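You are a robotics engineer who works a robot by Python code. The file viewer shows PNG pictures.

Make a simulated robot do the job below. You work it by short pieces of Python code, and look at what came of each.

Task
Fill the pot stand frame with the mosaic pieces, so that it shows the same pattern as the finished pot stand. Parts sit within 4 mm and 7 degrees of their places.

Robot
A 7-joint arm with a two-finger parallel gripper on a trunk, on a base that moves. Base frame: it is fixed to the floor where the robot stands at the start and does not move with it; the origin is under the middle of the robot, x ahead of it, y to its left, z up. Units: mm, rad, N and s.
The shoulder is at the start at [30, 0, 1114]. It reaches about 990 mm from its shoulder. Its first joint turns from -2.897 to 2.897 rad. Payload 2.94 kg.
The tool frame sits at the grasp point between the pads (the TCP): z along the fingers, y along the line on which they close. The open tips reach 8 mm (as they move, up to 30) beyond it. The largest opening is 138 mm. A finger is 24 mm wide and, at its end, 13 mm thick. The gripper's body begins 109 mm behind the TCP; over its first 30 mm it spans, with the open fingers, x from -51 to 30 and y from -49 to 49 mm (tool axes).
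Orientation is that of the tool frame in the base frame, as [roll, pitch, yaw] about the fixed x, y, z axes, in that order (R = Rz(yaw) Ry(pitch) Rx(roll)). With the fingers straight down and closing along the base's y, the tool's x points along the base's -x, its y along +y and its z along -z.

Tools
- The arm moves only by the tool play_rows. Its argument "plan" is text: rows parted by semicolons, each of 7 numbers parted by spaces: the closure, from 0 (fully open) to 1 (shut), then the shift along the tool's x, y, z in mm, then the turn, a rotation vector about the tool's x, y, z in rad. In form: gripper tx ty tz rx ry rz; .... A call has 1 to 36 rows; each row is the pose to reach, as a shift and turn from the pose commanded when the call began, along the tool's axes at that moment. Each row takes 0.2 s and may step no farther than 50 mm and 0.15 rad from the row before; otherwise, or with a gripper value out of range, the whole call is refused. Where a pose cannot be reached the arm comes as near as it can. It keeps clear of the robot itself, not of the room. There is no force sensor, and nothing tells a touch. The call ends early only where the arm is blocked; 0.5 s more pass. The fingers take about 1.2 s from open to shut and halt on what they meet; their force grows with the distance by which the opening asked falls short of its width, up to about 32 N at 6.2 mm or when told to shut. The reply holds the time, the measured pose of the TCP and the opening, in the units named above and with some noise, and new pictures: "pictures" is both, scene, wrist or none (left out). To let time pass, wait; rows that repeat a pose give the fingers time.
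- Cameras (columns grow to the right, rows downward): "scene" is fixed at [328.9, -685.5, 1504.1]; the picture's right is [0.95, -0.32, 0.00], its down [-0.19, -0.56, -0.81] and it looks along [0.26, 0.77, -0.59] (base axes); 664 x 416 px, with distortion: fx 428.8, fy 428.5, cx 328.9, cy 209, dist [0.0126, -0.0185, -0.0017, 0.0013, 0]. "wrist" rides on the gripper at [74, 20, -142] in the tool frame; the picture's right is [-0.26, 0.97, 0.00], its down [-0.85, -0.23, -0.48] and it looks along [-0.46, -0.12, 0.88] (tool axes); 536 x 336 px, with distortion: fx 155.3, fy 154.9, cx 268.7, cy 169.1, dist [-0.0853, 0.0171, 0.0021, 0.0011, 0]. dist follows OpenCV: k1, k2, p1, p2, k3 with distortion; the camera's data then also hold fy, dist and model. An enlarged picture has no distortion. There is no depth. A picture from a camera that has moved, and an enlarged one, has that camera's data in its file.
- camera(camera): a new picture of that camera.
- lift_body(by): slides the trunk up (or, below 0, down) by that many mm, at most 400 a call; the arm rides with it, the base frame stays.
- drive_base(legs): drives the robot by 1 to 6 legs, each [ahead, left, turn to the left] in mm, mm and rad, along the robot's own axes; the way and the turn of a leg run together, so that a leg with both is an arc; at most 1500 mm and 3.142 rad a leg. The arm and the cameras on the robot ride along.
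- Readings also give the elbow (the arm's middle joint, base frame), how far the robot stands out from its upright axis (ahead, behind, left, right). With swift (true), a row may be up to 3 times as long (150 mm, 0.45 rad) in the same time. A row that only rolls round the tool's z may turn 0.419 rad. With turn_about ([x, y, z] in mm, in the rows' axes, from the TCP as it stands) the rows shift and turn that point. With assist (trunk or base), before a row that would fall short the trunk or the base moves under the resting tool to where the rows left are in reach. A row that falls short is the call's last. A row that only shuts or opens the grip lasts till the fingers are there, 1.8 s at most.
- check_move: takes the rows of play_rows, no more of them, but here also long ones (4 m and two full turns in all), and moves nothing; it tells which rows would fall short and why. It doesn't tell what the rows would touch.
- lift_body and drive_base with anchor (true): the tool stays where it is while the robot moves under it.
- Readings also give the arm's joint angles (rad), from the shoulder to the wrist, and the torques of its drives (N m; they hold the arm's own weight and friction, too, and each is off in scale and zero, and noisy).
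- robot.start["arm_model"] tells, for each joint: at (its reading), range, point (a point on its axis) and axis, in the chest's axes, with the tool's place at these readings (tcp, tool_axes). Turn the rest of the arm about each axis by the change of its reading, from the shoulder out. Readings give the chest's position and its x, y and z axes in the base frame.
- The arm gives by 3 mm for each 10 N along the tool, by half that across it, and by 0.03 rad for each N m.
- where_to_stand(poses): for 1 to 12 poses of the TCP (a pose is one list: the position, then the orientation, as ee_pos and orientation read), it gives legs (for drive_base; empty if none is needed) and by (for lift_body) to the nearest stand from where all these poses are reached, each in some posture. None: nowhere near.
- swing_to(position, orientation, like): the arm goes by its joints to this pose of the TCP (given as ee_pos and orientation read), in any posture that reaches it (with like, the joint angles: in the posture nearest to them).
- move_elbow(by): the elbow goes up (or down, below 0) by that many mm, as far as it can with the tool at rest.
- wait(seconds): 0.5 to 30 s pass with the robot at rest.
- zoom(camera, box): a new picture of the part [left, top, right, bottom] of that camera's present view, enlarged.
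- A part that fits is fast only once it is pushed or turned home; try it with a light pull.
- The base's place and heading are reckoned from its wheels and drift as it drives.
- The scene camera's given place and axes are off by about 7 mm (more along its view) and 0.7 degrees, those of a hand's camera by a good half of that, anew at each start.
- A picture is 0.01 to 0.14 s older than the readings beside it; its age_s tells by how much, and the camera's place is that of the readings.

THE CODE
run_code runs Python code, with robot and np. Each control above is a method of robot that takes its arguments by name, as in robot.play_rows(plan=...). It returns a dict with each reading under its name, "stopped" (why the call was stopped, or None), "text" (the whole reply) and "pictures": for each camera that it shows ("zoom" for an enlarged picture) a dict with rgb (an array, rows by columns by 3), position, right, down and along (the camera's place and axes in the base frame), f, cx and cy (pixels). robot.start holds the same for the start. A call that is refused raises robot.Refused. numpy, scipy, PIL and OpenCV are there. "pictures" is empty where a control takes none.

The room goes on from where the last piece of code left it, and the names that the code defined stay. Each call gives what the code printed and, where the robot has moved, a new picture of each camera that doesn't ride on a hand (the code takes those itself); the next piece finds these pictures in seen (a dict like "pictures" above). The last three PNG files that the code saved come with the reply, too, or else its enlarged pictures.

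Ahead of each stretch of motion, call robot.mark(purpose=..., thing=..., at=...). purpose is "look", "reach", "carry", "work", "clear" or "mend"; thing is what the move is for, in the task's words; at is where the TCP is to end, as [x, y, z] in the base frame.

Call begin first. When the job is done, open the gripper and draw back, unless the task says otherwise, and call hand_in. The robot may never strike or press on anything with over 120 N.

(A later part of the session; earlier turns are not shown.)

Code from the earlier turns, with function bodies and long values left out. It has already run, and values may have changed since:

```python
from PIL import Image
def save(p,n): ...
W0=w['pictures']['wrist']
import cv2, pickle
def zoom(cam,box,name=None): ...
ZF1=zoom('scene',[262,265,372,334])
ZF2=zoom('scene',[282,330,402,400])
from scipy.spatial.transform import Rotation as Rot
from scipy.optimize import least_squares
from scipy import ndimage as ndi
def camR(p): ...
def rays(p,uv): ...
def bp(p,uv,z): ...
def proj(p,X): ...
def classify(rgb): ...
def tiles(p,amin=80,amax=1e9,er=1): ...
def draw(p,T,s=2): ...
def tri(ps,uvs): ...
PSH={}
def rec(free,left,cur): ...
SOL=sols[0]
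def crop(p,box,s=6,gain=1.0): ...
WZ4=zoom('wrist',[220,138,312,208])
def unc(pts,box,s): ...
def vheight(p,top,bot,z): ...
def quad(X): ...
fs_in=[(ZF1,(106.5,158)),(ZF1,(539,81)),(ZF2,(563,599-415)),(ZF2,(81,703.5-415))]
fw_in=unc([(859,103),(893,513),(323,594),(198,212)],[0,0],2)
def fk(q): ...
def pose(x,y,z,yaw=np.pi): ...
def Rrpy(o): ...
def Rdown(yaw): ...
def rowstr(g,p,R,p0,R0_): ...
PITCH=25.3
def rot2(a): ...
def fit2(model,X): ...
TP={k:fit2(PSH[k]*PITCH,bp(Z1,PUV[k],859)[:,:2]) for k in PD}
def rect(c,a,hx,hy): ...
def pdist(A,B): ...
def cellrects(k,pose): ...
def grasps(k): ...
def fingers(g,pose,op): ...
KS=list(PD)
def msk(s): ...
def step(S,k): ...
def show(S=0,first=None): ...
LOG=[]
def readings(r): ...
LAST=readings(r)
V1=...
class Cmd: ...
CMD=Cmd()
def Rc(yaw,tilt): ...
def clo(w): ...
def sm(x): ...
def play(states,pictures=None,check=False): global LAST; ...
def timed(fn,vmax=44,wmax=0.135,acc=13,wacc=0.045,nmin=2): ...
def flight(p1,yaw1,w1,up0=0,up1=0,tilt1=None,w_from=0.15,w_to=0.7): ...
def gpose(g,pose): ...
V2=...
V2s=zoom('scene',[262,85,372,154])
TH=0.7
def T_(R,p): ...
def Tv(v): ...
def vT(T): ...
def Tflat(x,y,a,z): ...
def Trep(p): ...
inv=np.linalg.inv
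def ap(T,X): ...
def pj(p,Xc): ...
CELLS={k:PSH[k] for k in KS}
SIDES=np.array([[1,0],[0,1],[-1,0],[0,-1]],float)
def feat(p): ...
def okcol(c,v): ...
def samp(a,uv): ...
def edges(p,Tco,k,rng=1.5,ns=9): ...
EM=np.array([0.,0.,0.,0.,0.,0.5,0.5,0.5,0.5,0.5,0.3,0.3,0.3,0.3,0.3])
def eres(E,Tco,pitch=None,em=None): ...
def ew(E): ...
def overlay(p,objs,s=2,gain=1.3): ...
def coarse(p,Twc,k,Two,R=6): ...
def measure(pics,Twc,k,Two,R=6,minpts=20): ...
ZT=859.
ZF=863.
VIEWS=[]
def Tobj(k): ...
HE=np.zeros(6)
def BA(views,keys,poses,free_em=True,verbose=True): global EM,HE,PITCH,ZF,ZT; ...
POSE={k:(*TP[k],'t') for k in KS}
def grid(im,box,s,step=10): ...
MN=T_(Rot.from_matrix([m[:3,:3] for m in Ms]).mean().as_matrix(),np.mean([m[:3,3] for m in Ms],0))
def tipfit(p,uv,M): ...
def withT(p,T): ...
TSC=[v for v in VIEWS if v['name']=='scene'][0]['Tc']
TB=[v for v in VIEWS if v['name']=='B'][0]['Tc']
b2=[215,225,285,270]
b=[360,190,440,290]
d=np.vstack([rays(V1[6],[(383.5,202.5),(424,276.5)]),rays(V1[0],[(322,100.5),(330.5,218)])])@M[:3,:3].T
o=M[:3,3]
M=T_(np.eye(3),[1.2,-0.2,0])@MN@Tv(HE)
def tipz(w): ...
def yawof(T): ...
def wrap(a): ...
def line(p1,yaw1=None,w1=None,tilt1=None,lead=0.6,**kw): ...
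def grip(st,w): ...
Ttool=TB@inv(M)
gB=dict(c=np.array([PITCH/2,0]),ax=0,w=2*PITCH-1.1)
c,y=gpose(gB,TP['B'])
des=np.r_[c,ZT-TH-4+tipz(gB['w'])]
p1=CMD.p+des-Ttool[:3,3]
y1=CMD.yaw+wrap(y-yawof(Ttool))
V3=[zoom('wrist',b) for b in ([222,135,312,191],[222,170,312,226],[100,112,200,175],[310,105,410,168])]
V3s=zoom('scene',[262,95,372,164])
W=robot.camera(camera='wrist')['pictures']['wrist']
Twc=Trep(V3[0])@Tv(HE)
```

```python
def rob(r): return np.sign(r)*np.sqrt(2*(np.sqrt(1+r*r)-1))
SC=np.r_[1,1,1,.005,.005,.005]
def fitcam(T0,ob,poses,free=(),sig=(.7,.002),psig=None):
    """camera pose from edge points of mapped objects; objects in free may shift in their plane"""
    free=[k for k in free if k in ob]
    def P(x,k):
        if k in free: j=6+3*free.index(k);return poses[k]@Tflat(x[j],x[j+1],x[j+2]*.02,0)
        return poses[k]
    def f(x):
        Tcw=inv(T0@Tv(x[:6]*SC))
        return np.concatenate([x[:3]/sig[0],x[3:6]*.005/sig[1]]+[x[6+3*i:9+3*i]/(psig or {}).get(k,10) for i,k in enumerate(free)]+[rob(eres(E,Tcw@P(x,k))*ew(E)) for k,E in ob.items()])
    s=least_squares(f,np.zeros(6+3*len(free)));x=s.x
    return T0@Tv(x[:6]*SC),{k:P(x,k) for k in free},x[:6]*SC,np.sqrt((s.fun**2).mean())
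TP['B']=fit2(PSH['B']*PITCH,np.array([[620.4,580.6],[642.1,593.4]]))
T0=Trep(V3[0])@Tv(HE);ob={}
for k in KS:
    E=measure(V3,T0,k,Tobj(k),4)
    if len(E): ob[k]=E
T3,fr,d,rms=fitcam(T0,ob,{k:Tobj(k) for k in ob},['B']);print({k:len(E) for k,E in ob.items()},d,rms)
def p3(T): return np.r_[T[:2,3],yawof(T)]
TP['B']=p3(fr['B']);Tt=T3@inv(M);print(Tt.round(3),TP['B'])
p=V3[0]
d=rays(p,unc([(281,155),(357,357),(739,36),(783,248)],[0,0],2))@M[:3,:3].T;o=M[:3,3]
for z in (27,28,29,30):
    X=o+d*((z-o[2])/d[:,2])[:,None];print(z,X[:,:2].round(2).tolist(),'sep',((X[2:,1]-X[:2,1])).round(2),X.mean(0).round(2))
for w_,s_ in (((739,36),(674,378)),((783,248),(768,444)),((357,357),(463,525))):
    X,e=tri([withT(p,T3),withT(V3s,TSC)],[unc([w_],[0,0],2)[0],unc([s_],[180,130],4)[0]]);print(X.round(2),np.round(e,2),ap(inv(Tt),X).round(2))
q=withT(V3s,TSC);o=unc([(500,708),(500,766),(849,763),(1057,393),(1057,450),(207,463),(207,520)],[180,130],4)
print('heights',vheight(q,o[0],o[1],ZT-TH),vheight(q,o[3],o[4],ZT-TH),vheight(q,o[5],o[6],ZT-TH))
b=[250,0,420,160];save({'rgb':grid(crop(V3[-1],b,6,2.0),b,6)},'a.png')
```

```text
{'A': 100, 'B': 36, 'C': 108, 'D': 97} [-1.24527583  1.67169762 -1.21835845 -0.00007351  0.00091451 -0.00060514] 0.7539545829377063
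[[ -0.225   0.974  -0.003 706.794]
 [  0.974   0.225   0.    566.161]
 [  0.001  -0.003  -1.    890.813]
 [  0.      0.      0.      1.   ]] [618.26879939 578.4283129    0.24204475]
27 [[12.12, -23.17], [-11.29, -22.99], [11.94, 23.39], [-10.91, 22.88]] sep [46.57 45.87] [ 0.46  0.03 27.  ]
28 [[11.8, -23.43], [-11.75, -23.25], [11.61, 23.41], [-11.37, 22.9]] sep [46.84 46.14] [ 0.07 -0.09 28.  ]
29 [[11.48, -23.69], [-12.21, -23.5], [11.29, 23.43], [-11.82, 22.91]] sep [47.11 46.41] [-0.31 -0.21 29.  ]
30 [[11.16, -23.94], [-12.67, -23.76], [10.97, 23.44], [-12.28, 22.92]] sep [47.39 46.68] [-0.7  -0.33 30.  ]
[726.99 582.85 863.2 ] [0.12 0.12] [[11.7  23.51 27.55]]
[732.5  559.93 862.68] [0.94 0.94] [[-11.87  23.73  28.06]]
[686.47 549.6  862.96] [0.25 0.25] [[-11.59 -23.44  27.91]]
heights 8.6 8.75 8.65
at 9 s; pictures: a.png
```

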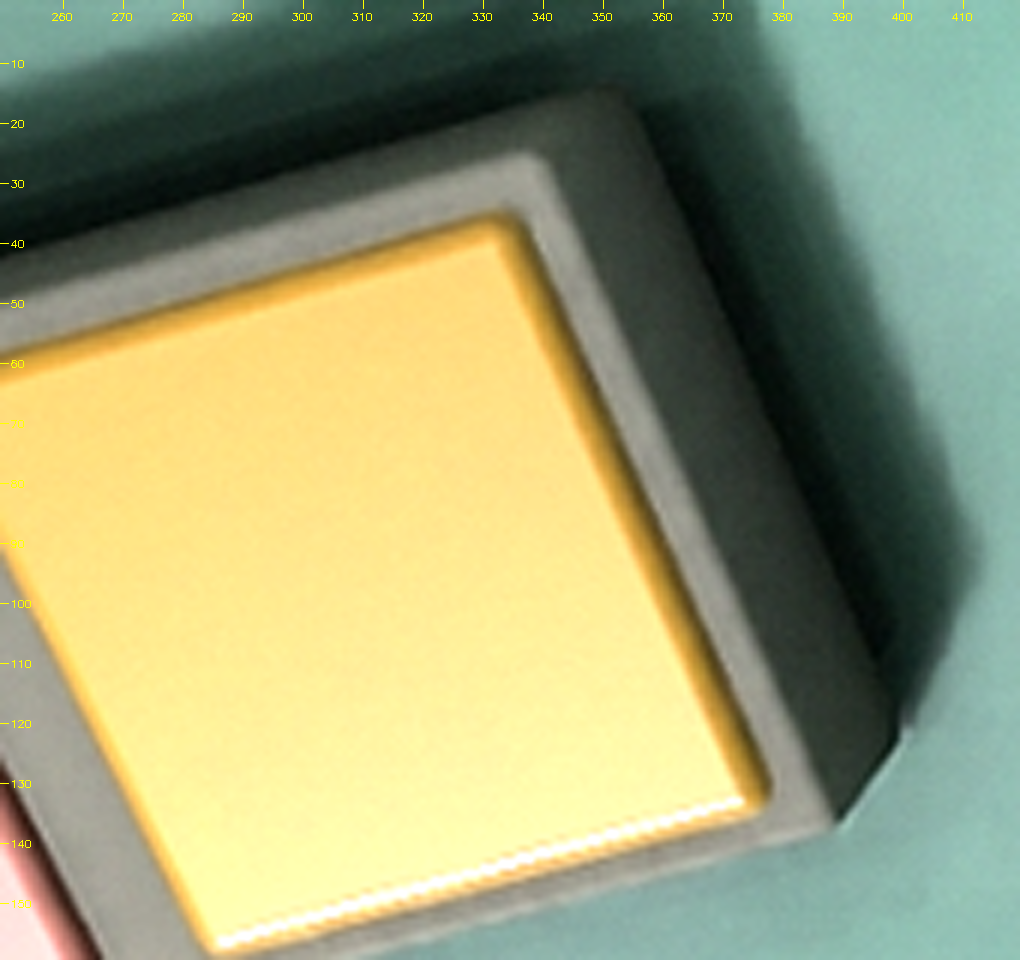

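```python
def tipz(w): d=(w-36)/2;return 28.15-(70-np.sqrt(70**2-d*d))
ob['B']=measure(V3,T3,'B',Tobj('B'),2)
T3,fr,d,rms=fitcam(T0,ob,{k:Tobj(k) for k in ob},['B']);TP['B']=p3(fr['B']);print(len(ob['B']),rms,TP['B'])
ob2=dict(ob);ob2['B2']=ob2.pop('B');VIEWS.append(dict(name='B_low',T=Trep(V3[0]),ob=ob2));POSE['B2']=(*TP['B'],'t')
Tt=T3@inv(M)
DEPTH=5.3
c,y=gpose(gB,TP['B']);des=np.r_[c+0.7*rot2(TP['B'][2])[:,0],ZT-DEPTH+tipz(gB['w'])]
p1=CMD.p+des-Tt[:3,3];y1=CMD.yaw+wrap(y-yawof(Tt));print(des,p1,y1-CMD.yaw)
def hop(p1,yaw1,w1,h=22,tilt1=None):
    p0,y0,t0,w0=CMD.p.copy(),CMD.yaw,CMD.tilt.copy(),CMD.w;p1=np.array(p1,float);t1=np.zeros(3) if tilt1 is None else tilt1
    def fn(s):
        u=sm((s-0.15)/0.7)
        return (np.r_[p0[:2]+(p1-p0)[:2]*u,p0[2]+(p1[2]-p0[2])*s+h*np.sin(np.pi*s)**1.0],y0+(yaw1-y0)*u,t0+(t1-t0)*u,w1 if s>0.2 else w0)
    return timed(fn,acc=7)
st=hop(p1,y1,58,h=30)
for s in st: print(s[0].round(1),s[3])
```

```text
88 0.7242455731106374 [618.28305514 578.39352357   0.22914917]
[631.19332349 581.40479283 888.7343908 ] [628.47008663 584.57464302 887.43422619] 0.0024468325972391014
[704.1 569.3 892.6] 46.12720381700371
[704.1 569.3 901.3] 46.12720381700371
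[701.2 569.9 909. ] 58
[689.5 572.3 915.4] 58
[670.3 576.1 918.4] 58
[651.2 580.  916.9] 58
[637.  582.8 912.1] 58
[629.3 584.4 904.9] 58
[628.5 584.6 896.1] 58
[628.5 584.6 889.6] 58
[628.5 584.6 887.4] 58
at 9 s; pictures: none, as the robot has not moved
```

```python
robot.mark(purpose='mend',thing='pink-orange mosaic piece',at=p1.tolist())
r=play(st)
def rawuv(W,Xc):
    K=np.array([[W['f'],0,W['cx']],[0,W['fy'],W['cy']],[0,0,1]])
    return cv2.projectPoints(np.ascontiguousarray(Xc,float),np.zeros(3),np.zeros(3),K,np.array(W['dist'],float))[0].reshape(-1,2)
def zoomat(Xc,pad=8):
    uv=rawuv(W0,Xc);lo=uv.min(0)-pad;hi=uv.max(0)+pad;c=(lo+hi)/2;h=np.maximum((hi-lo)/2,[44,27.5])
    l,t=np.maximum(c-h,0);r_,b=np.minimum(c+h,[536,336])
    return zoom('wrist',[int(l),int(t),int(np.ceil(r_)),int(np.ceil(b))])
def corners(k): return np.array([np.r_[c*PITCH+np.array(d)*12,0] for c in CELLS[k] for d in((1,1),(1,-1),(-1,1),(-1,-1))])
def visible(Xc):
    if (Xc[:,2]<40).any(): return False
    n=Xc[:,:2]/Xc[:,2:]
    if (np.hypot(*n.T)>1.5).any(): return False
    uv=rawuv(W0,Xc).mean(0);return 20<uv[0]<516 and 15<uv[1]<240
LEFT=set(KS)
def look_tray(k,nmax=5,R=4):
    W=robot.camera(camera='wrist')['pictures']['wrist'];T0=Trep(W)@Tv(HE);ob={};pics={}
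    for j in sorted(LEFT,key=lambda j:np.linalg.norm(ap(Tobj(j),corners(j)).mean(0)-T0[:3,3])-(1000 if j==k else 0)):
        Xc=ap(inv(T0)@Tobj(j),corners(j))
        if not visible(Xc): continue
        p=zoomat(Xc);E=measure([p],T0,j,Tobj(j),R);pics[j]=p
        if len(E)>=36: ob[j]=E
        if len(ob)>=nmax: break
    T,fr,d,rms=fitcam(T0,ob,{j:Tobj(j) for j in ob},list(ob),psig={j:(10 if j==k else 0.3) for j in ob})
    Tt=T@inv(M);Tk=inv(Tt)@fr[k]
    print('tray look',{j:len(E) for j,E in ob.items()},'d',(d*[1,1,1,1e3,1e3,1e3]).round(1),'rms',round(rms,2),'moved',(p3(fr[k])-TP[k]).round(3))
    print(' tool',Tt[:3,3].round(2),'-cmd',(Tt[:3,3]-CMD.p).round(2),'rot',(Rot.from_matrix(Tt[:3,:3]@Rc(CMD.yaw,CMD.tilt).T).as_rotvec()*1e3).round(1))
    LOG[-1]['vis']=Tt
    return dict(T=T,Tt=Tt,Tp=fr[k],pics=pics,ob=ob,W=W)
L_=look_tray('B');TP['B']=p3(L_['Tp'])
print('grip centre in tool',ap(inv(L_['Tt'])@L_['Tp'],np.r_[gB['c'],0]).round(2))
Vs=zoom('scene',[255,100,365,169])
Image.fromarray(crop(L_['pics']['B'],[0,0,536,332],2,1.5)).save('a.png')
Image.fromarray(crop(Vs,[80,100,380,300],4,1.3)).save('b.png')
```

```text
[11 rows] t=11.3 cmd=[628.5 584.6 887.4] err=[ 0.4 -0.5 -0.3] rot(mrad)=[ 2. -2. -2.] w=57.7/58.0 q=[-0.452, 0.827, 0.25, 1.386, -0.225, 0.956, 2.094] chest=[116.2, 248.7, 1115.9]
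tray look {'B': 63, 'A': 72, 'D': 58, 'F': 77, 'C': 106} d [-1.1  1.2 -2.1 -1.6 -1.3  0. ] rms 0.71 moved [ 0.098  0.233 -0.004]
 tool [630.77 582.58 888.97] -cmd [ 2.3  -2.    1.54] rot [-1.4 -1.5 -2.4]
grip centre in tool [[-1.04 -0.43 22.78]]
at 11 s; pictures: scene, a.png, b.png
```

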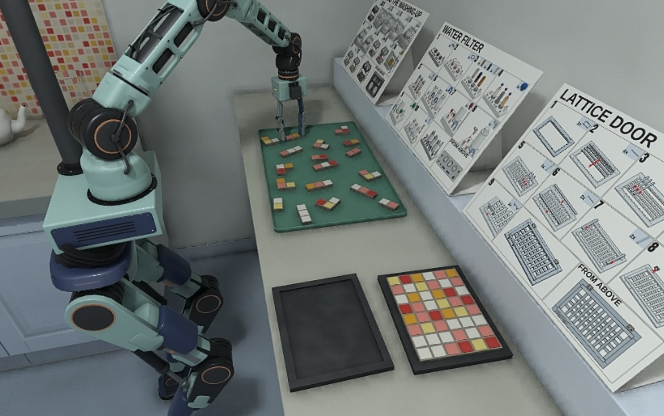

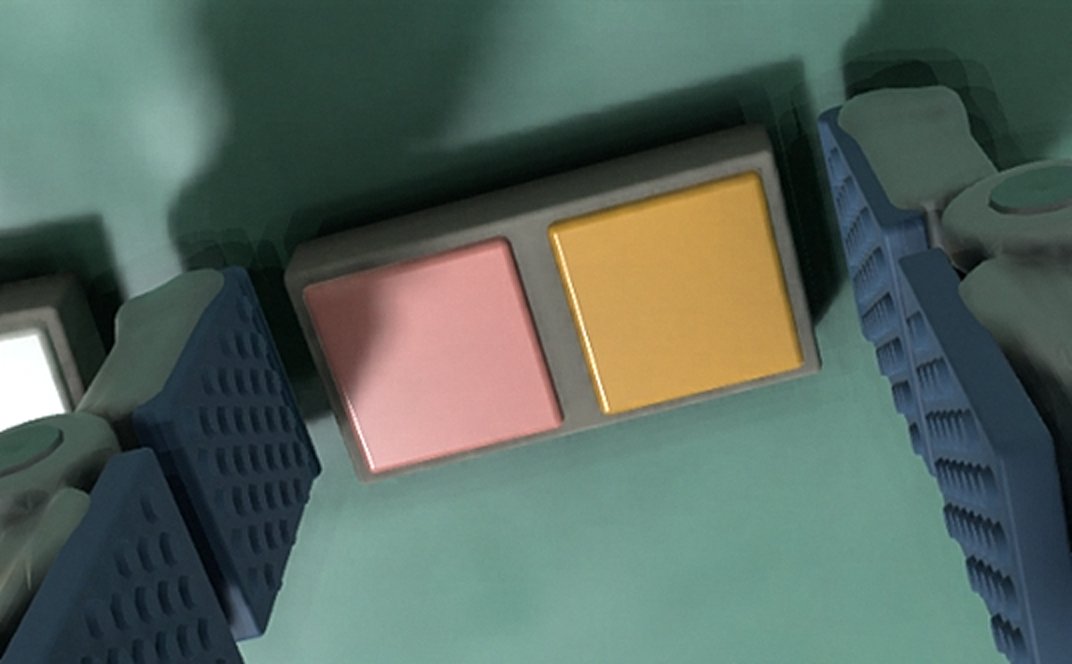

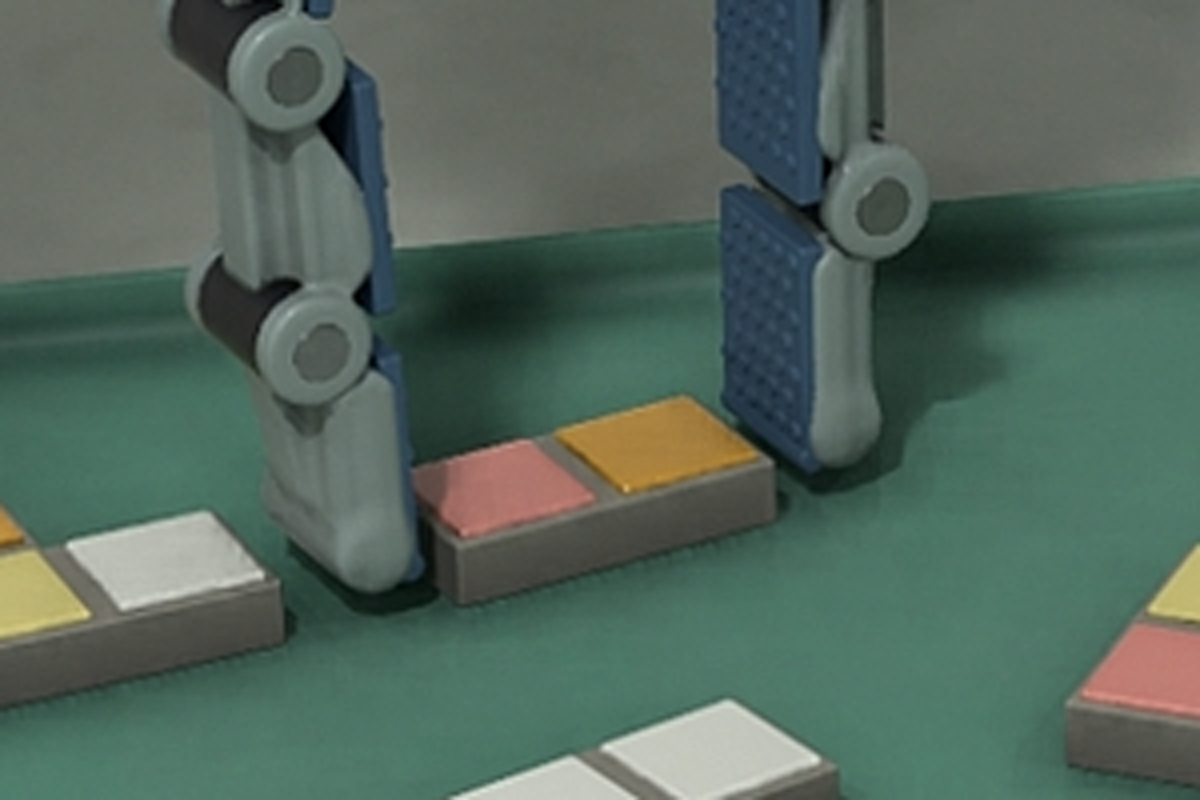

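```python
def close(w): return play([(CMD.p,CMD.yaw,CMD.tilt,w)])
robot.mark(purpose='reach',thing='pink-orange mosaic piece',at=CMD.p.tolist())
r=close(gB['w']-3)
L_=look_tray('B')
print('grip centre in tool',ap(inv(L_['Tt'])@L_['Tp'],np.r_[gB['c'],0]).round(2))
Vs=zoom('scene',[255,100,365,169])
Image.fromarray(crop(L_['pics']['B'],[0,0,536,332],2,1.5)).save('a.png')
Image.fromarray(crop(Vs,[80,100,380,300],4,1.3)).save('b.png')
ZR=ZF-6
Xs=np.array([bp(withT(a,TSC),u,ZR)[0] for a,u in fs_in]);print(Xs.round(1),quad(Xs))
TST=[v for v in VIEWS if v['name']=='start'][0]['Tc']
Xw=bp(withT(WZ4,TST),fw_in,ZR);print(Xw.round(1),quad(Xw))
print(np.array([tri([withT(a,TSC),withT(WZ4,TST)],[u,w])[0] for (a,u),w in zip(fs_in,fw_in)]).round(1))
```

```text
[1 rows] t=12.1 cmd=[628.5 584.6 887.4] err=[ 0.5 -0.5 -0.2] rot(mrad)=[-0. -3. -2.] w=49.8/46.1 q=[-0.45, 0.827, 0.25, 1.386, -0.225, 0.958, 2.094] chest=[116.2, 248.7, 1115.9]
tray look {'B': 55, 'A': 72, 'F': 75, 'C': 107, 'E': 42} d [-1.2  1.1 -2.  -1.8 -1.1 -0.6] rms 0.68 moved [0.47  0.264 0.   ]
 tool [630.84 582.59 888.93] -cmd [ 2.37 -1.98  1.49] rot [-1.7 -1.3 -1.8]
grip centre in tool [[-0.88  0.02 22.74]]
[[ 430.2  -78.6  864. ]
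 [ 580.8  -92.   864. ]
 [ 562.2 -292.7  864. ]
 [ 411.4 -279.   864. ]] [151.24 201.61 151.38 201.21]
[[ 429.5  -77.6  864. ]
 [ 580.6  -91.9  864. ]
 [ 562.4 -292.8  864. ]
 [ 411.  -278.5  864. ]] [151.7  201.67 152.02 201.75]
[[ 430.3  -77.4  862.7]
 [ 580.8  -91.9  863.8]
 [ 562.2 -292.7  864.1]
 [ 411.3 -278.7  863.5]]
at 12 s; pictures: scene, a.png, b.png
```

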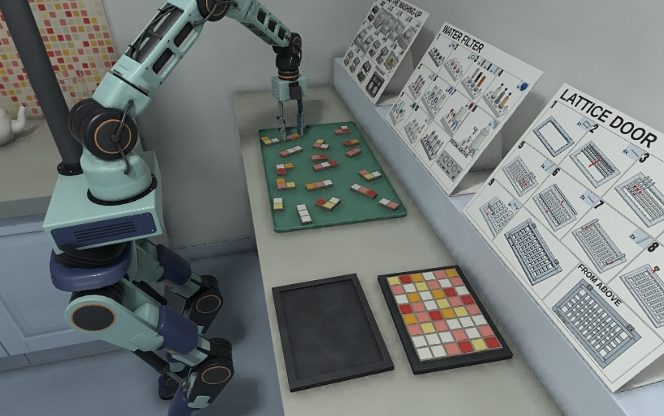

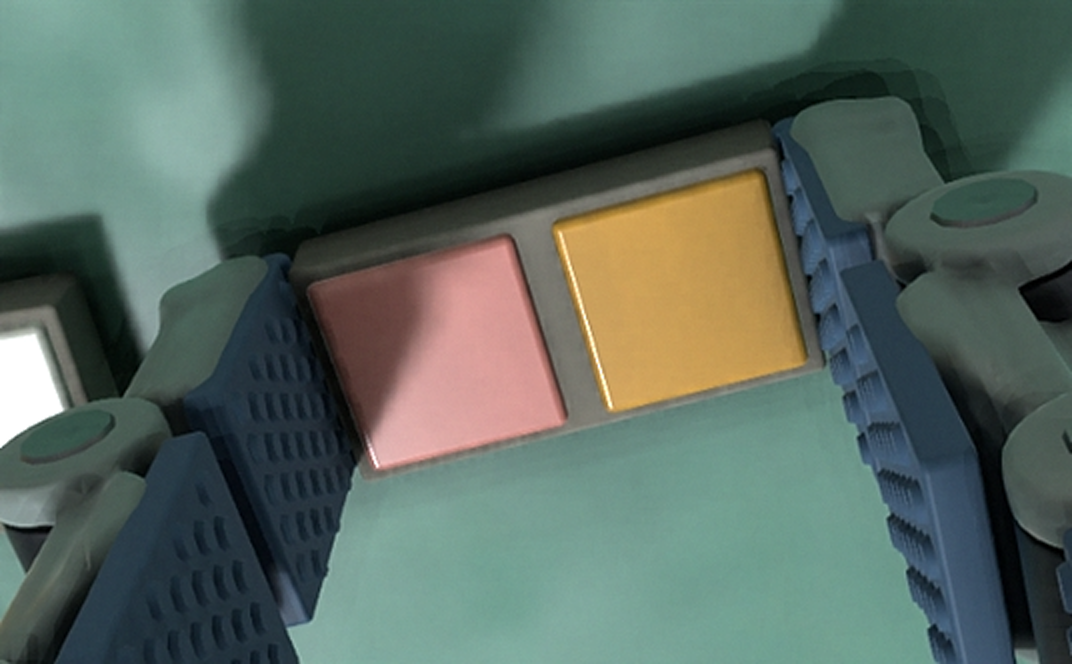

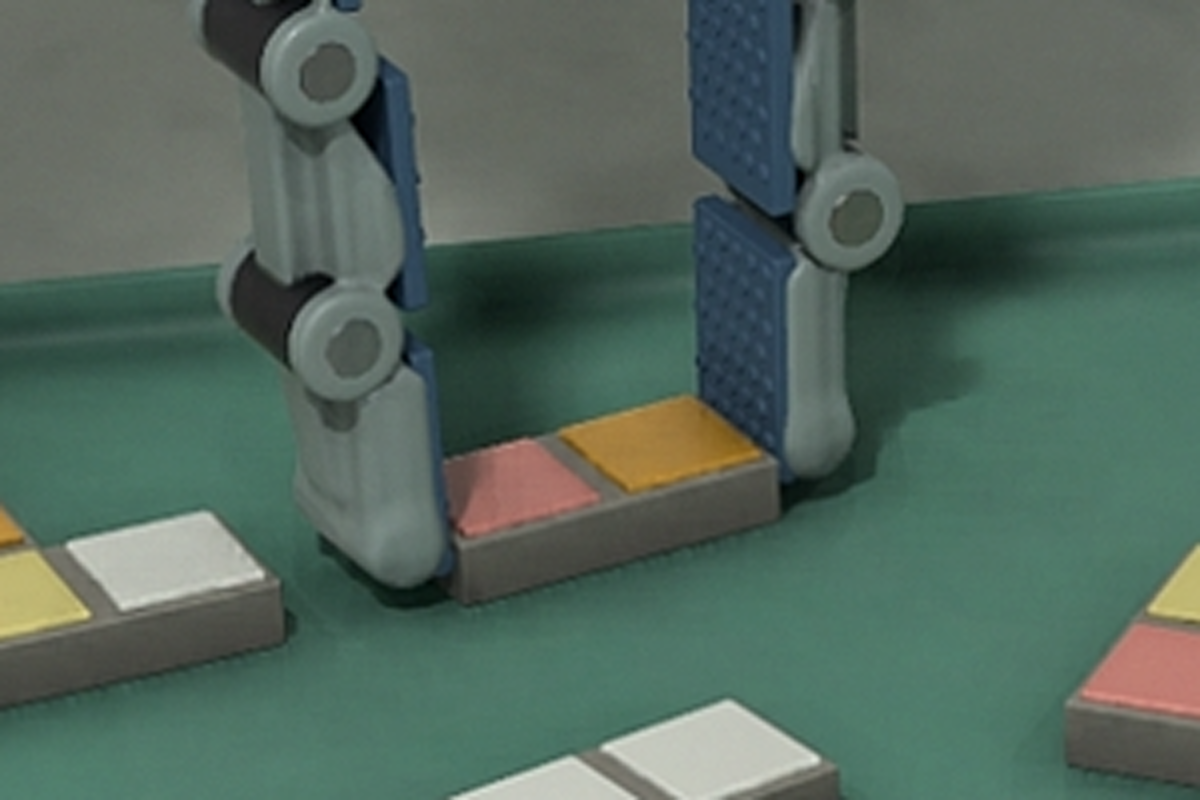

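```python
fa=np.radians(-5.33);FR=np.r_[np.array([496.1,-185.3])-rot2(fa)@(np.array([2.5,3.5])*PITCH),fa]
def Tframe(): return Tflat(*FR,0)
def Tnom(k,off=(0,0),dz=0): return Tframe()@Tflat(SOL[k][1][0][0]*PITCH+off[0],SOL[k][1][0][1]*PITCH+off[1],SOL[k][0]*np.pi/2,ZF+dz)
TIH=inv(L_['Tt'])@L_['Tp']     # piece in the tool frame
LEFT.discard('B')
def q7(p,yaw): return np.arctan2(p[1]-249,p[0]-145)-(yaw-np.pi)
def pickyaw(p,yaw):
    return min((yaw+2*np.pi*n for n in range(-2,3)),key=lambda y:abs(q7(p,y)))
Td=Tnom('B',(-2,-2),12)@inv(TIH)
p1=Td[:3,3]-[1.5,-1,1.0];y1=pickyaw(p1,yawof(Td));print(p1,np.degrees(y1))
st=flight(p1,y1,CMD.w,90,90);print(len(st),play(st,check=True))
robot.mark(purpose='carry',thing='pink-orange mosaic piece',at=p1.tolist())
r=play(st)
W=robot.camera(camera='wrist')['pictures']['wrist'];Image.fromarray(W['rgb']).resize((1072,672),Image.LANCZOS).save('w.png')
Vh=zoom('wrist',[222,135,312,191]);Image.fromarray(crop(Vh,[0,0,536,332],2,1.5)).save('a.png')
```

```text
[ 561.013887   -116.88070722  903.76255954] 174.76201449932324
22 every row is in reach
[22 rows] t=16.8 cmd=[ 561.  -116.9  903.8] err=[ 2.3 -0.7 -1.2] rot(mrad)=[ 1. -0. -0.] w=49.8/46.1 q=[0.96, 0.731, 0.349, 1.538, -0.29, 0.925, -0.426] chest=[115.8, 249.8, 1114.4]
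at 17 s; pictures: scene, w.png, a.png
```

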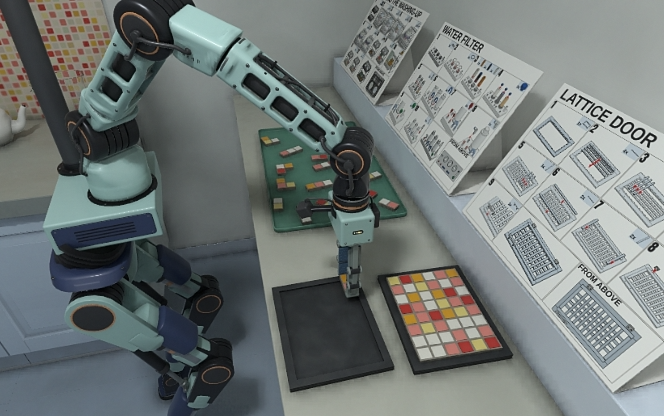

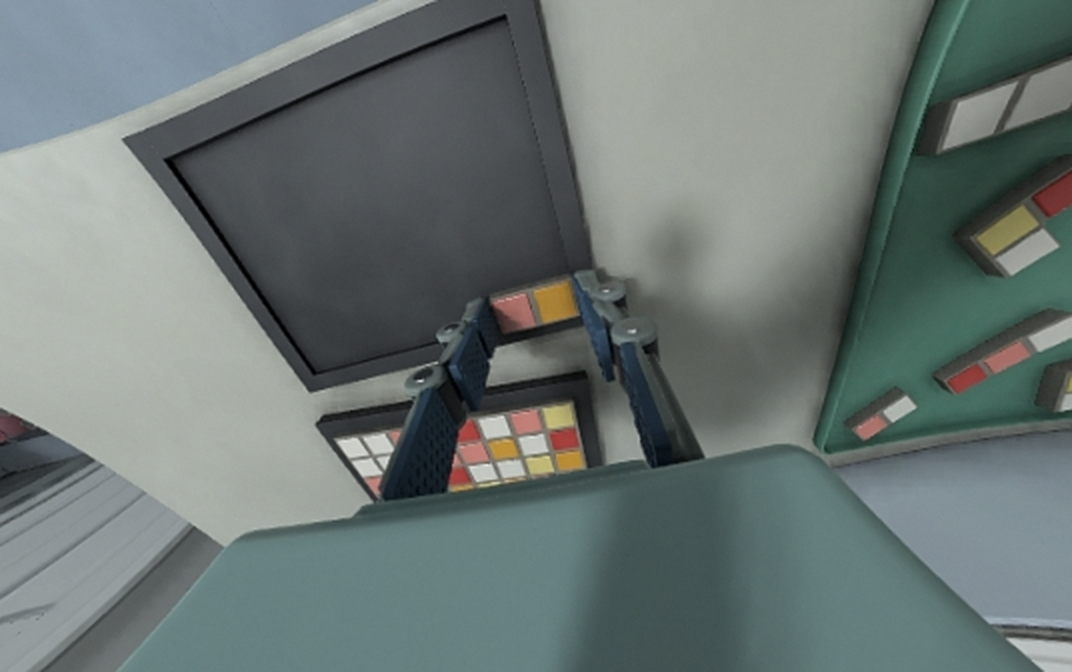

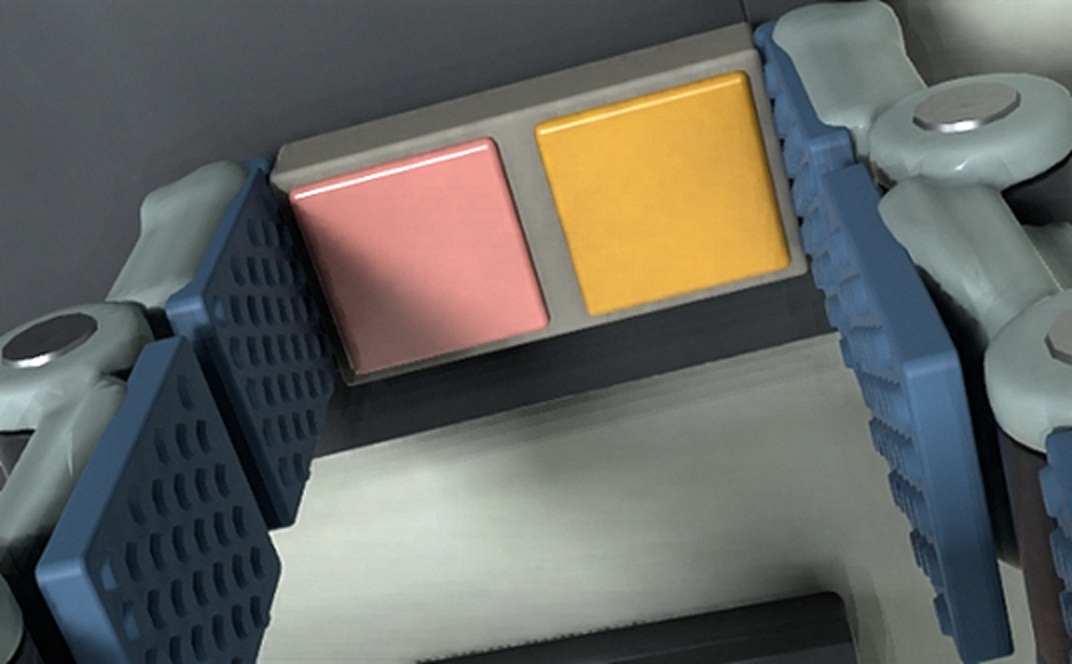

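```python
T0=Trep(W)@Tv(HE)
IX,IY,RW=151.4/2,201.5/2,14.
def Tfc(): return Tframe()@Tflat(2.5*PITCH,3.5*PITCH,0,0)
def frame_pics(T0):
    pts=[(-IX,-IY),(IX,-IY),(IX,IY),(-IX,IY),(0,IY),(0,-IY),(-IX,-35),(-IX,35),(IX,-35),(IX,35)];out=[]
    for x,y in pts:
        X=np.array([[x+a+np.sign(x)*3*(abs(x)>70),y+b+np.sign(y)*3*(abs(y)>90),ZR] for a in(-22,22) for b in(-22,22)]);Xc=ap(inv(T0)@Tfc(),X)
        if visible(Xc): out.append(zoomat(Xc,4))
    return out
FPICS=frame_pics(T0);print(len(FPICS))
def fover(p,Twc):
    im=crop(p,[0,0,p['rgb'].shape[1],p['rgb'].shape[0]],1,1.8).copy()
    for hx,hy,z,col in((IX,IY,ZR,(255,0,0)),(IX+RW,IY+RW,ZR,(0,255,0))):
        q=pj(p,ap(inv(Twc)@Tfc(),np.c_[rect([0,0],0,hx,hy),[z]*4]))
        cv2.polylines(im,[np.round(q*16).astype(np.int32)],True,col,1,cv2.LINE_AA,4)
    return im
def mosaic(ims,n=2):
    ims=[cv2.copyMakeBorder(i,0,max(0,336-i.shape[0]),0,max(0,536-i.shape[1]),0)[:336,:536] for i in ims]
    while len(ims)%n: ims.append(np.zeros_like(ims[0]))
    return np.vstack([np.hstack(ims[i:i+n]) for i in range(0,len(ims),n)])
Image.fromarray(mosaic([fover(p,T0) for p in FPICS],3)).save('a.png')
```

```text
7
at 17 s; pictures: a.png
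```

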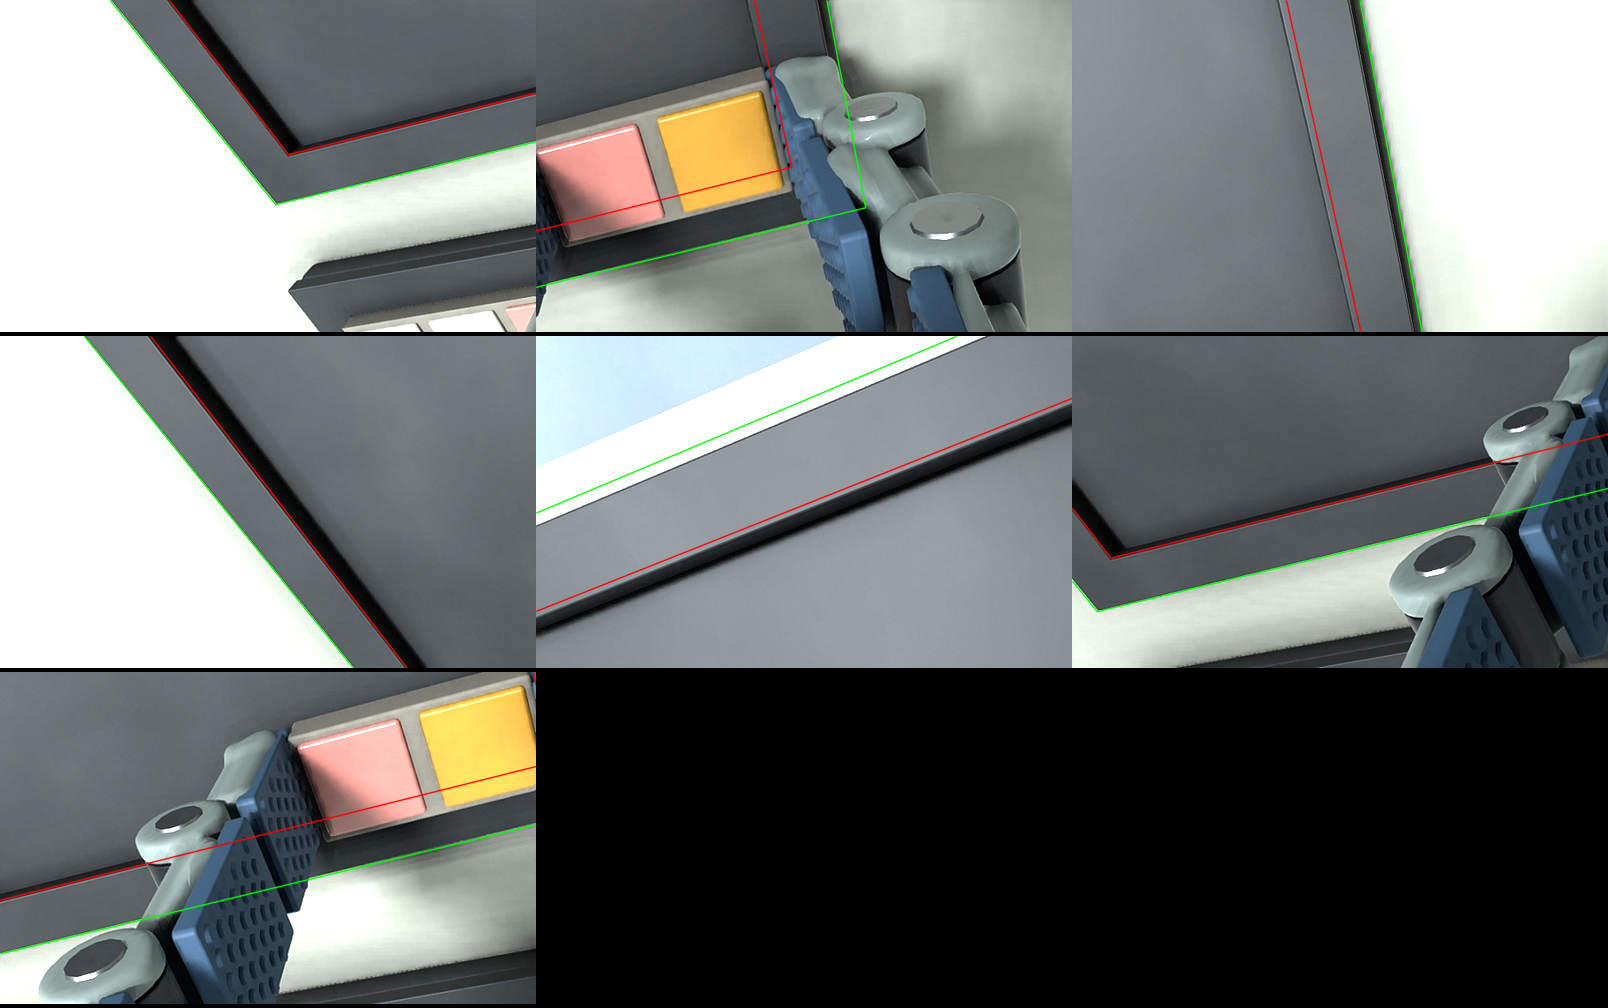

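```python
FPICS+=[zoom('wrist',b) for b in ([55,55,145,111],[205,0,295,56],[140,10,230,66],[90,95,180,151])]
SPICS=[zoom('wrist',b) for b in ([150,200,240,256],[222,190,312,246])]
import matplotlib; matplotlib.use('Agg'); import matplotlib.pyplot as plt
fig,ax=plt.subplots(4,1,figsize=(13,12))
ds=np.arange(-7,20,0.1)
for si,n in enumerate(SIDES):
    h=IX if n[0] else IY;t=np.array([-n[1],n[0]]);Lh=IY if n[0] else IX
    for s0 in np.arange(-Lh+12,Lh-10,20):
        for p in FPICS:
            X=(s0+np.arange(-3,3.1,0.5))[:,None,None]*t+(h+ds)[None,:,None]*n;X=np.concatenate([X,np.full(X.shape[:2]+(1,),ZR)],-1)
            Tco=inv(T0)@Tfc();uv=pj(p,X@Tco[:3,:3].T+Tco[:3,3]);H,Wd=p['rgb'].shape[:2]
            if uv.min()<0 or uv[...,0].max()>Wd-1 or uv[...,1].max()>H-1: continue
            ax[si].plot(ds,samp(p['rgb'].mean(2),uv).mean(0),label=f'{s0:.0f}');break
    ax[si].set_title(str(n));ax[si].legend(fontsize=7);ax[si].grid();ax[si].set_xticks(range(-7,20))
plt.tight_layout();plt.savefig('a.png',dpi=90);print(ap(inv(Tfc()),T0[:3,3]))
```

```text
Traceback (most recent call last):
  File "code35", line 3, in <module>
    import matplotlib; matplotlib.use('Agg'); import matplotlib.pyplot as plt
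    ^^^^^^^^^^^^^^^^^
ModuleNotFoundError: No module named 'matplotlib'
at 17 s; pictures: 156_zoom.png, 157_zoom.png, 158_zoom.png
```

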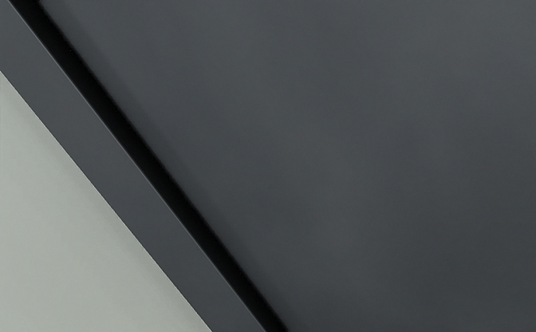

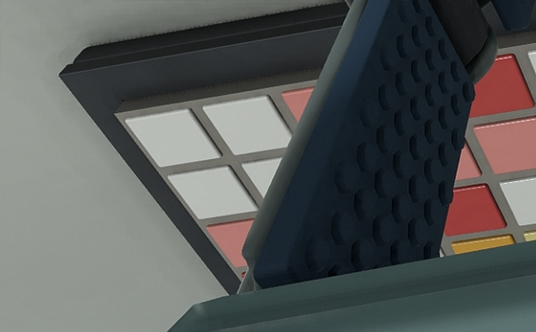

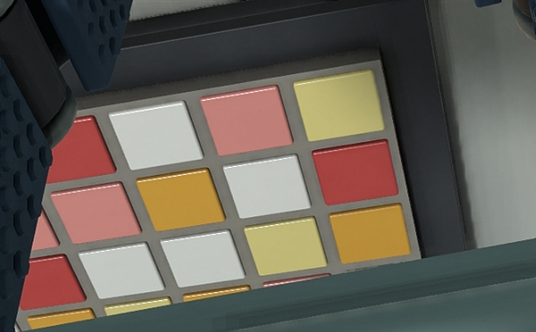

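```python
def profiles(pics,Twc,ds,stepS=12):
    out=[];Tco=inv(Twc)@Tfc()
    for si,n in enumerate(SIDES):
        h=IX if n[0] else IY;t=np.array([-n[1],n[0]]);Lh=IY if n[0] else IX
        for s0 in np.arange(-Lh+8,Lh-6,stepS):
            X=(s0+np.arange(-3,3.1,0.5))[:,None,None]*t+(h+ds)[None,:,None]*n;X=np.concatenate([X,np.full(X.shape[:2]+(1,),ZR)],-1)
            Xc=X@Tco[:3,:3].T+Tco[:3,3]
            for p in pics:
                uv=pj(p,Xc);H,Wd=p['rgb'].shape[:2]
                if uv.min()<1 or uv[...,0].max()>Wd-2 or uv[...,1].max()>H-2: continue
                if 'g' not in p: p['g']=p['rgb'].astype(np.float32).mean(2)
                out.append((si,s0,samp(p['g'],uv).mean(0),Xc[6]));break
    return out
ds=np.arange(-7,20,0.1)
def plotprof(PR):
    im=np.full((1200,1350,3),255,np.uint8)
    for si in range(4):
        for d in range(-7,20): cv2.line(im,((d+7)*50,si*300),((d+7)*50,si*300+299),(220,220,220));cv2.putText(im,str(d),((d+7)*50,si*300+295),0,0.4,(0,0,0))
        cv2.putText(im,str(SIDES[si]),(5,si*300+20),0,0.5,(0,0,0))
    for si,s0,f,_ in PR:
        col=tuple(int(x) for x in cv2.applyColorMap(np.uint8([[128+s0*1.2]]),cv2.COLORMAP_JET)[0,0])
        cv2.polylines(im,[np.c_[(ds+7)*50,si*300+285-f*1.5].astype(np.int32)],False,col,1,cv2.LINE_AA)
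    Image.fromarray(im).save('a.png')
plotprof(profiles(FPICS,T0,ds));print(ap(inv(Tfc()),T0[:3,3]))
```

```text
[[  -5.00801183   94.72454478 1045.91384321]]
at 17 s; pictures: a.png
```

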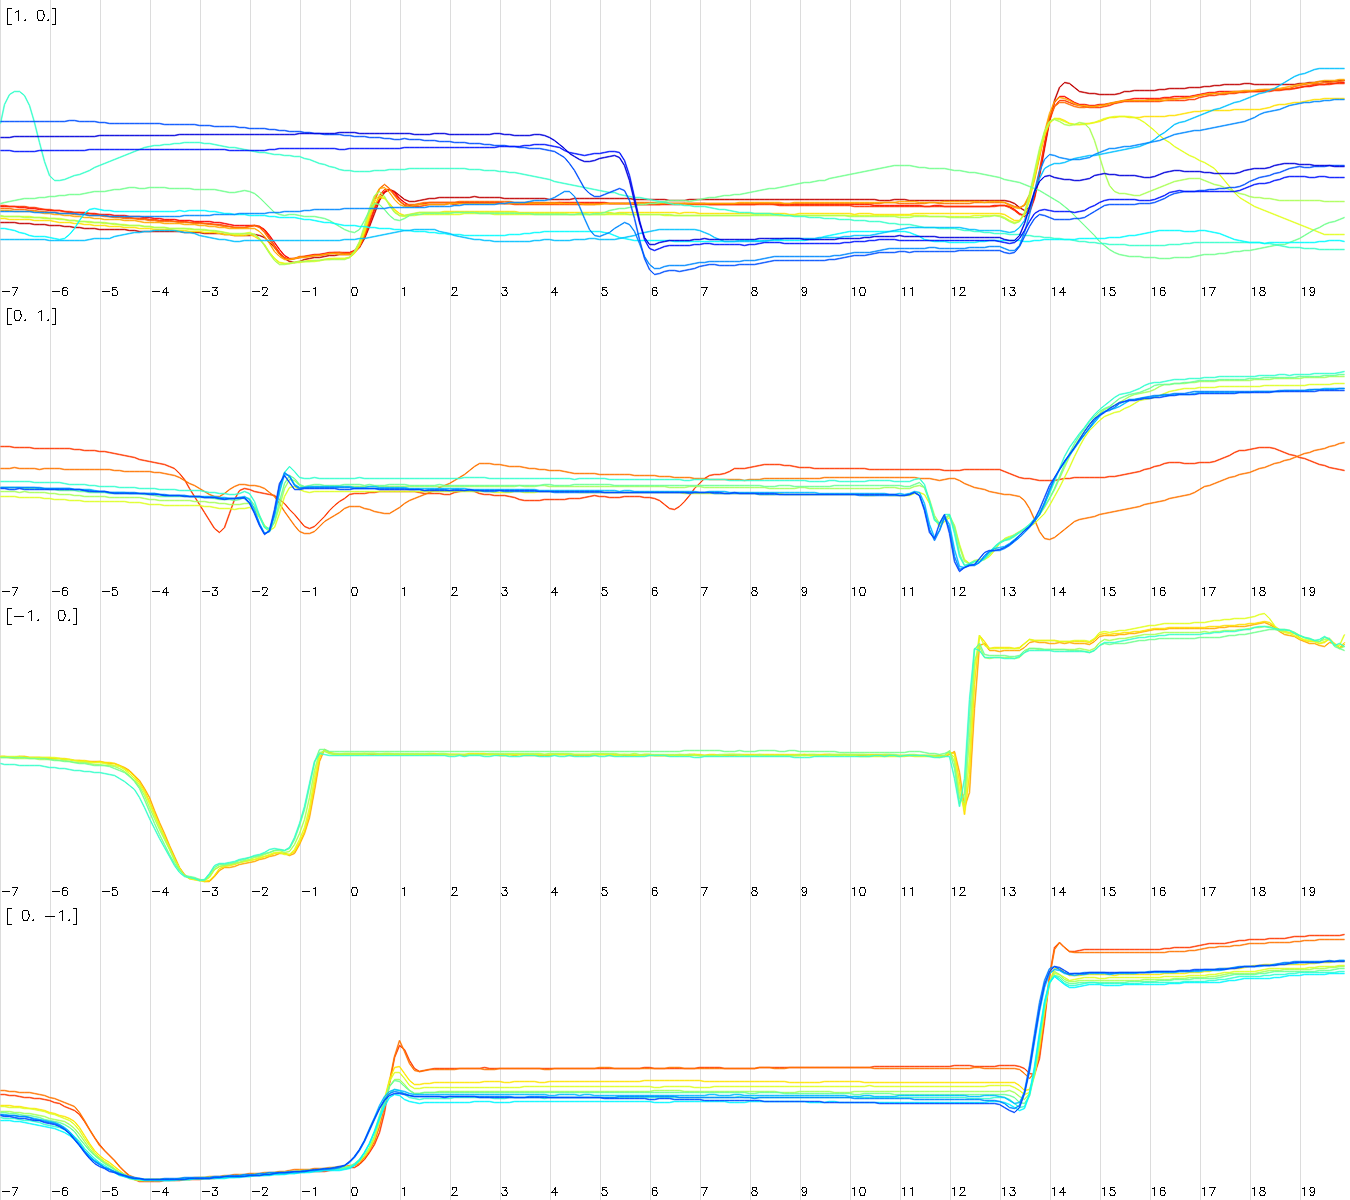

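```python
RW=13.2
def fedges(pics,Twc,rng=2.0,inner=True,stepS=6):
    ds=np.arange(-4,RW+4,0.1);out=[];cam=ap(inv(Tfc()),Twc[:3,3])[0];cam[2]-=ZR
    for si,s0,f,Xc in profiles(pics,Twc,ds,stepS):
        n=SIDES[si];h=IX if n[0] else IY;g=ndi.gaussian_filter1d(f,1.5,order=1)*10
        for kind,d0 in((0,0.),(1,RW)):
            if kind==0 and not inner: continue
            tn=(h+d0-cam[:2]@n)/cam[2]
            if tn<(0.04 if kind else 0.1): continue
            m=np.nonzero(np.abs(ds-d0)<=rng)[0];i=m[np.argmax(g[m])]
            if i in(m[0],m[-1]) or g[i]<(25 if kind else 14): continue
            rim=f[i-45:i-8] if kind else f[i+10:i+45]
            if rim.std()>3.5 or rim.mean()>100: continue
            if kind==0 and f[i-6]>rim.mean()-12: continue
            if kind==1 and f[min(i+8,len(f)-1)]<rim.mean()+20: continue
            y0,y1,y2=g[i-1:i+2];d=0.5*(y0-y2)/(y0-2*y1+y2-1e-9);xc=Xc[i]+d*(Xc[i+1]-Xc[i])
            out.append((xc[0]/xc[2],xc[1]/xc[2],kind,s0,si,tn,0,np.linalg.norm(xc)/930,0))
    return np.array(out).reshape(-1,9)
def fres(E,Tco,g=None):
    ix,iy,rw=(IX,IY,RW) if g is None else g
    Toc=inv(Tco);d=np.c_[E[:,:2],np.ones(len(E))]@Toc[:3,:3].T;o=Toc[:3,3];X=o[:2]-d[:,:2]*(o[2]/d[:,2])[:,None]
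    n=SIDES[E[:,4].astype(int)];return (X*n).sum(1)-np.where(n[:,0]!=0,ix,iy)-rw*E[:,2]
FC=p3(Tfc())
def Tfc(): return Tflat(*FC,0)
def Tframe(): return Tfc()@Tflat(-2.5*PITCH,-3.5*PITCH,0,0)
ob={'#':fedges(FPICS,T0,2.5),'S':measure(SPICS,T0,'S',Tobj('S'),4)}
for j in 'PQNR':
    Xc=ap(inv(T0)@Tobj(j),corners(j));p=zoomat(Xc);E=measure([p],T0,j,Tobj(j),5)
    if len(E): ob[j]=E
print({k:len(E) for k,E in ob.items()},[(int(s),int(kd),int(((ob['#'][:,4]==s)&(ob['#'][:,2]==kd)).sum())) for s in range(4) for kd in(0,1)])
VIEWS.append(dict(name='B_hover',T=Trep(W),ob=ob))
o2=dict(L_['ob']);o2.pop('B');VIEWS.append(dict(name='B_grip',T=Trep(L_['W']),ob=o2))
for v in VIEWS:
    if v['name']=='start': v['ob']['#']=fedges([WZ4],v['Tc'],2.5,stepS=10);print(len(v['ob']['#']))
    if v['name']=='scene': v['ob']['#']=fedges([ZF1,ZF2],v['Tc'],2.5,stepS=10);print(len(v['ob']['#']))
def BA(views,poses,verbose=True,sigv=(.8,.0018),pitch_fix=None):
    global HE,PITCH,ZT,ZF,EM,IX,IY,RW,ZR,ZP
    keys=list(poses);nv=len(views);o1=32;o2=o1+6*nv
    x0=np.r_[HE/SC,PITCH,ZT,ZF,EM,np.zeros(3),IX,IY,RW,ZR,ZP,np.zeros(6*nv),np.concatenate([np.array(poses[k][:3])/[1,1,.02] for k in keys])]
    def cam(x,i):
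        v=views[i];d=x[o1+6*i:o1+6*i+6]*SC;T=v['T']
        if v['name']!='scene': T=T@Tv(x[:6]*SC)
        T=T@Tv(d)
        if v['name'] in('scene','start'): T=Tflat(x[24],x[25],x[26]*0.002,0)@T
        return T
    def blocks(x):
        h=x[:6]*SC
        yield [list(range(6))],np.r_[h/np.r_[6,6,6,.006,.006,.006],(MN[2,:3]@h[:3]+0.1)/0.02]
        yield [list(range(6,32))],np.r_[x[9:14]/0.3,(x[14:19]-0.5)/0.4,(x[19:24]-0.2)/0.3,x[24:27]/8,(x[31]-x[8])/1.0,0 if pitch_fix is None else (x[6]-pitch_fix)/0.002]
        for i,v in enumerate(views):
            d=x[o1+6*i:o1+6*i+6]*SC;ids=list(range(o1+6*i,o1+6*i+6))
            yield [ids],d/(np.r_[7,7,7,.012,.012,.012] if v['name']=='scene' else np.repeat(sigv,3))
            Tcw=inv(cam(x,i))
            for k,E in v['ob'].items():
                if k not in keys or not len(E): continue
                j=o2+3*keys.index(k);z=x[{'t':7,'f':8,'r':30,'p':31}[poses[k][3]]];Tco=Tcw@Tflat(x[j],x[j+1],x[j+2]*.02,z)
                r=(fres(E,Tco,x[27:30]) if k[0]=='#' else eres(E,Tco,x[6],x[9:24]))*ew(E)*(0.4 if v['name'] in('scene','start','stand') else 1)
                yield [list(range(32)),ids,[j,j+1,j+2]],rob(r)
    def f(x): return np.concatenate([b for _,b in blocks(x)])
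    x=x0.copy();n=len(f(x));Sp=np.zeros((n,len(x)),bool);a=0
    for ids,b in blocks(x):
        Sp[a:a+len(b),sum(ids,[])]=True;a+=len(b)
    from scipy.optimize._numdiff import approx_derivative,group_columns
    from scipy.sparse import csr_matrix
    Sp=csr_matrix(Sp);gr=group_columns(Sp)
    for it in range(25):
        r=f(x);J=approx_derivative(f,x,method='2-point',abs_step=1e-4,f0=r,sparsity=(Sp,gr));Hs=(J.T@J).toarray()+1e-6*np.eye(len(x))
        dx=-np.linalg.solve(Hs,J.T@r);st=1.
        while st>0.01 and (f(x+st*dx)**2).sum()>(r**2).sum(): st/=2
        x=x+st*dx
        if np.abs(st*dx).max()<3e-3: break
    sd=np.sqrt(np.diag(inv(Hs)))
    HE=x[:6]*SC;PITCH,ZT,ZF=x[6:9];EM=x[9:24].copy();IX,IY,RW,ZR,ZP=x[27:32]
    for i,v in enumerate(views): v['Tc']=cam(x,i);v['d']=x[o1+6*i:o1+6*i+6]*SC
    out={k:x[o2+3*j:o2+3*j+3]*[1,1,.02] for j,k in enumerate(keys)}
    if verbose:
        print('it',it,'rms',np.sqrt((r**2).mean()).round(2),'HE',(HE*[1,1,1,1e3,1e3,1e3]).round(2),'sd',(sd[:6]*[1,1,1,5,5,5]).round(2));print('pitch,zt,zf',x[6:9].round(3),sd[6:9].round(3),'odo',x[24:27].round(1));print('EM',EM.round(2));print('inner',2*IX,2*IY,'rw',RW,'zr',ZR,'zp',ZP)
        for v in views: print(v['name'],(v['d']*[1,1,1,1e3,1e3,1e3]).round(1))
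    return out
ZP=ZF
POSE['#']=(*FC,'r')
out=BA(VIEWS,POSE)
for k in out: POSE[k]=(*out[k],POSE[k][3])
print(out['#'],out['S'])
```

```text
{'#': 111, 'S': 624, 'P': 89, 'Q': 96, 'N': 90, 'R': 63} [(0, 0, 16), (0, 1, 23), (1, 0, 0), (1, 1, 0), (2, 0, 14), (2, 1, 14), (3, 0, 22), (3, 1, 22)]
80
54
it 22 rms 0.3 HE [ 3.43  6.63  3.48 -0.9  -0.76  1.98] sd [1.54 1.27 0.69 0.78 1.49 2.48]
pitch,zt,zf [ 25.172 864.392 868.332] [0.057 0.662 0.669] odo [ 3.1  0.8 -0.2]
EM [-0.19 -0.11 -0.09 -0.11 -0.24  0.9   0.82  0.81  0.69  0.43  0.04  0.14  0.17  0.16  0.03]
inner 152.54433338525195 202.79608444649102 rw 13.460569253703248 zr 862.3219695828786 zp 868.3315251721887
start [-0.  -0.5  1.  -0.5 -0.   0.2]
stand [-0.4  0.3  0.7  0.5  1.5  0.8]
B [ 0.9 -0.5  0.1  0.7 -0.9 -0.1]
scene [-0.2 -3.8 -1.1 -3.  -1.4  0.5]
B_low [-0.2  0.6 -0.3 -0.8  0.5 -0.1]
B_hover [ 0.5 -0.3 -0.4  0.2 -0.3 -0.7]
B_grip [-0.6  0.5 -1.  -0.2 -0.8  0.2]
[ 495.53613082 -187.48266982   -0.08965075] [ 633.03354432 -307.44966239   -0.14545567]
at 17 s; pictures: 160_zoom.png, 161_zoom.png, 162_zoom.png
```

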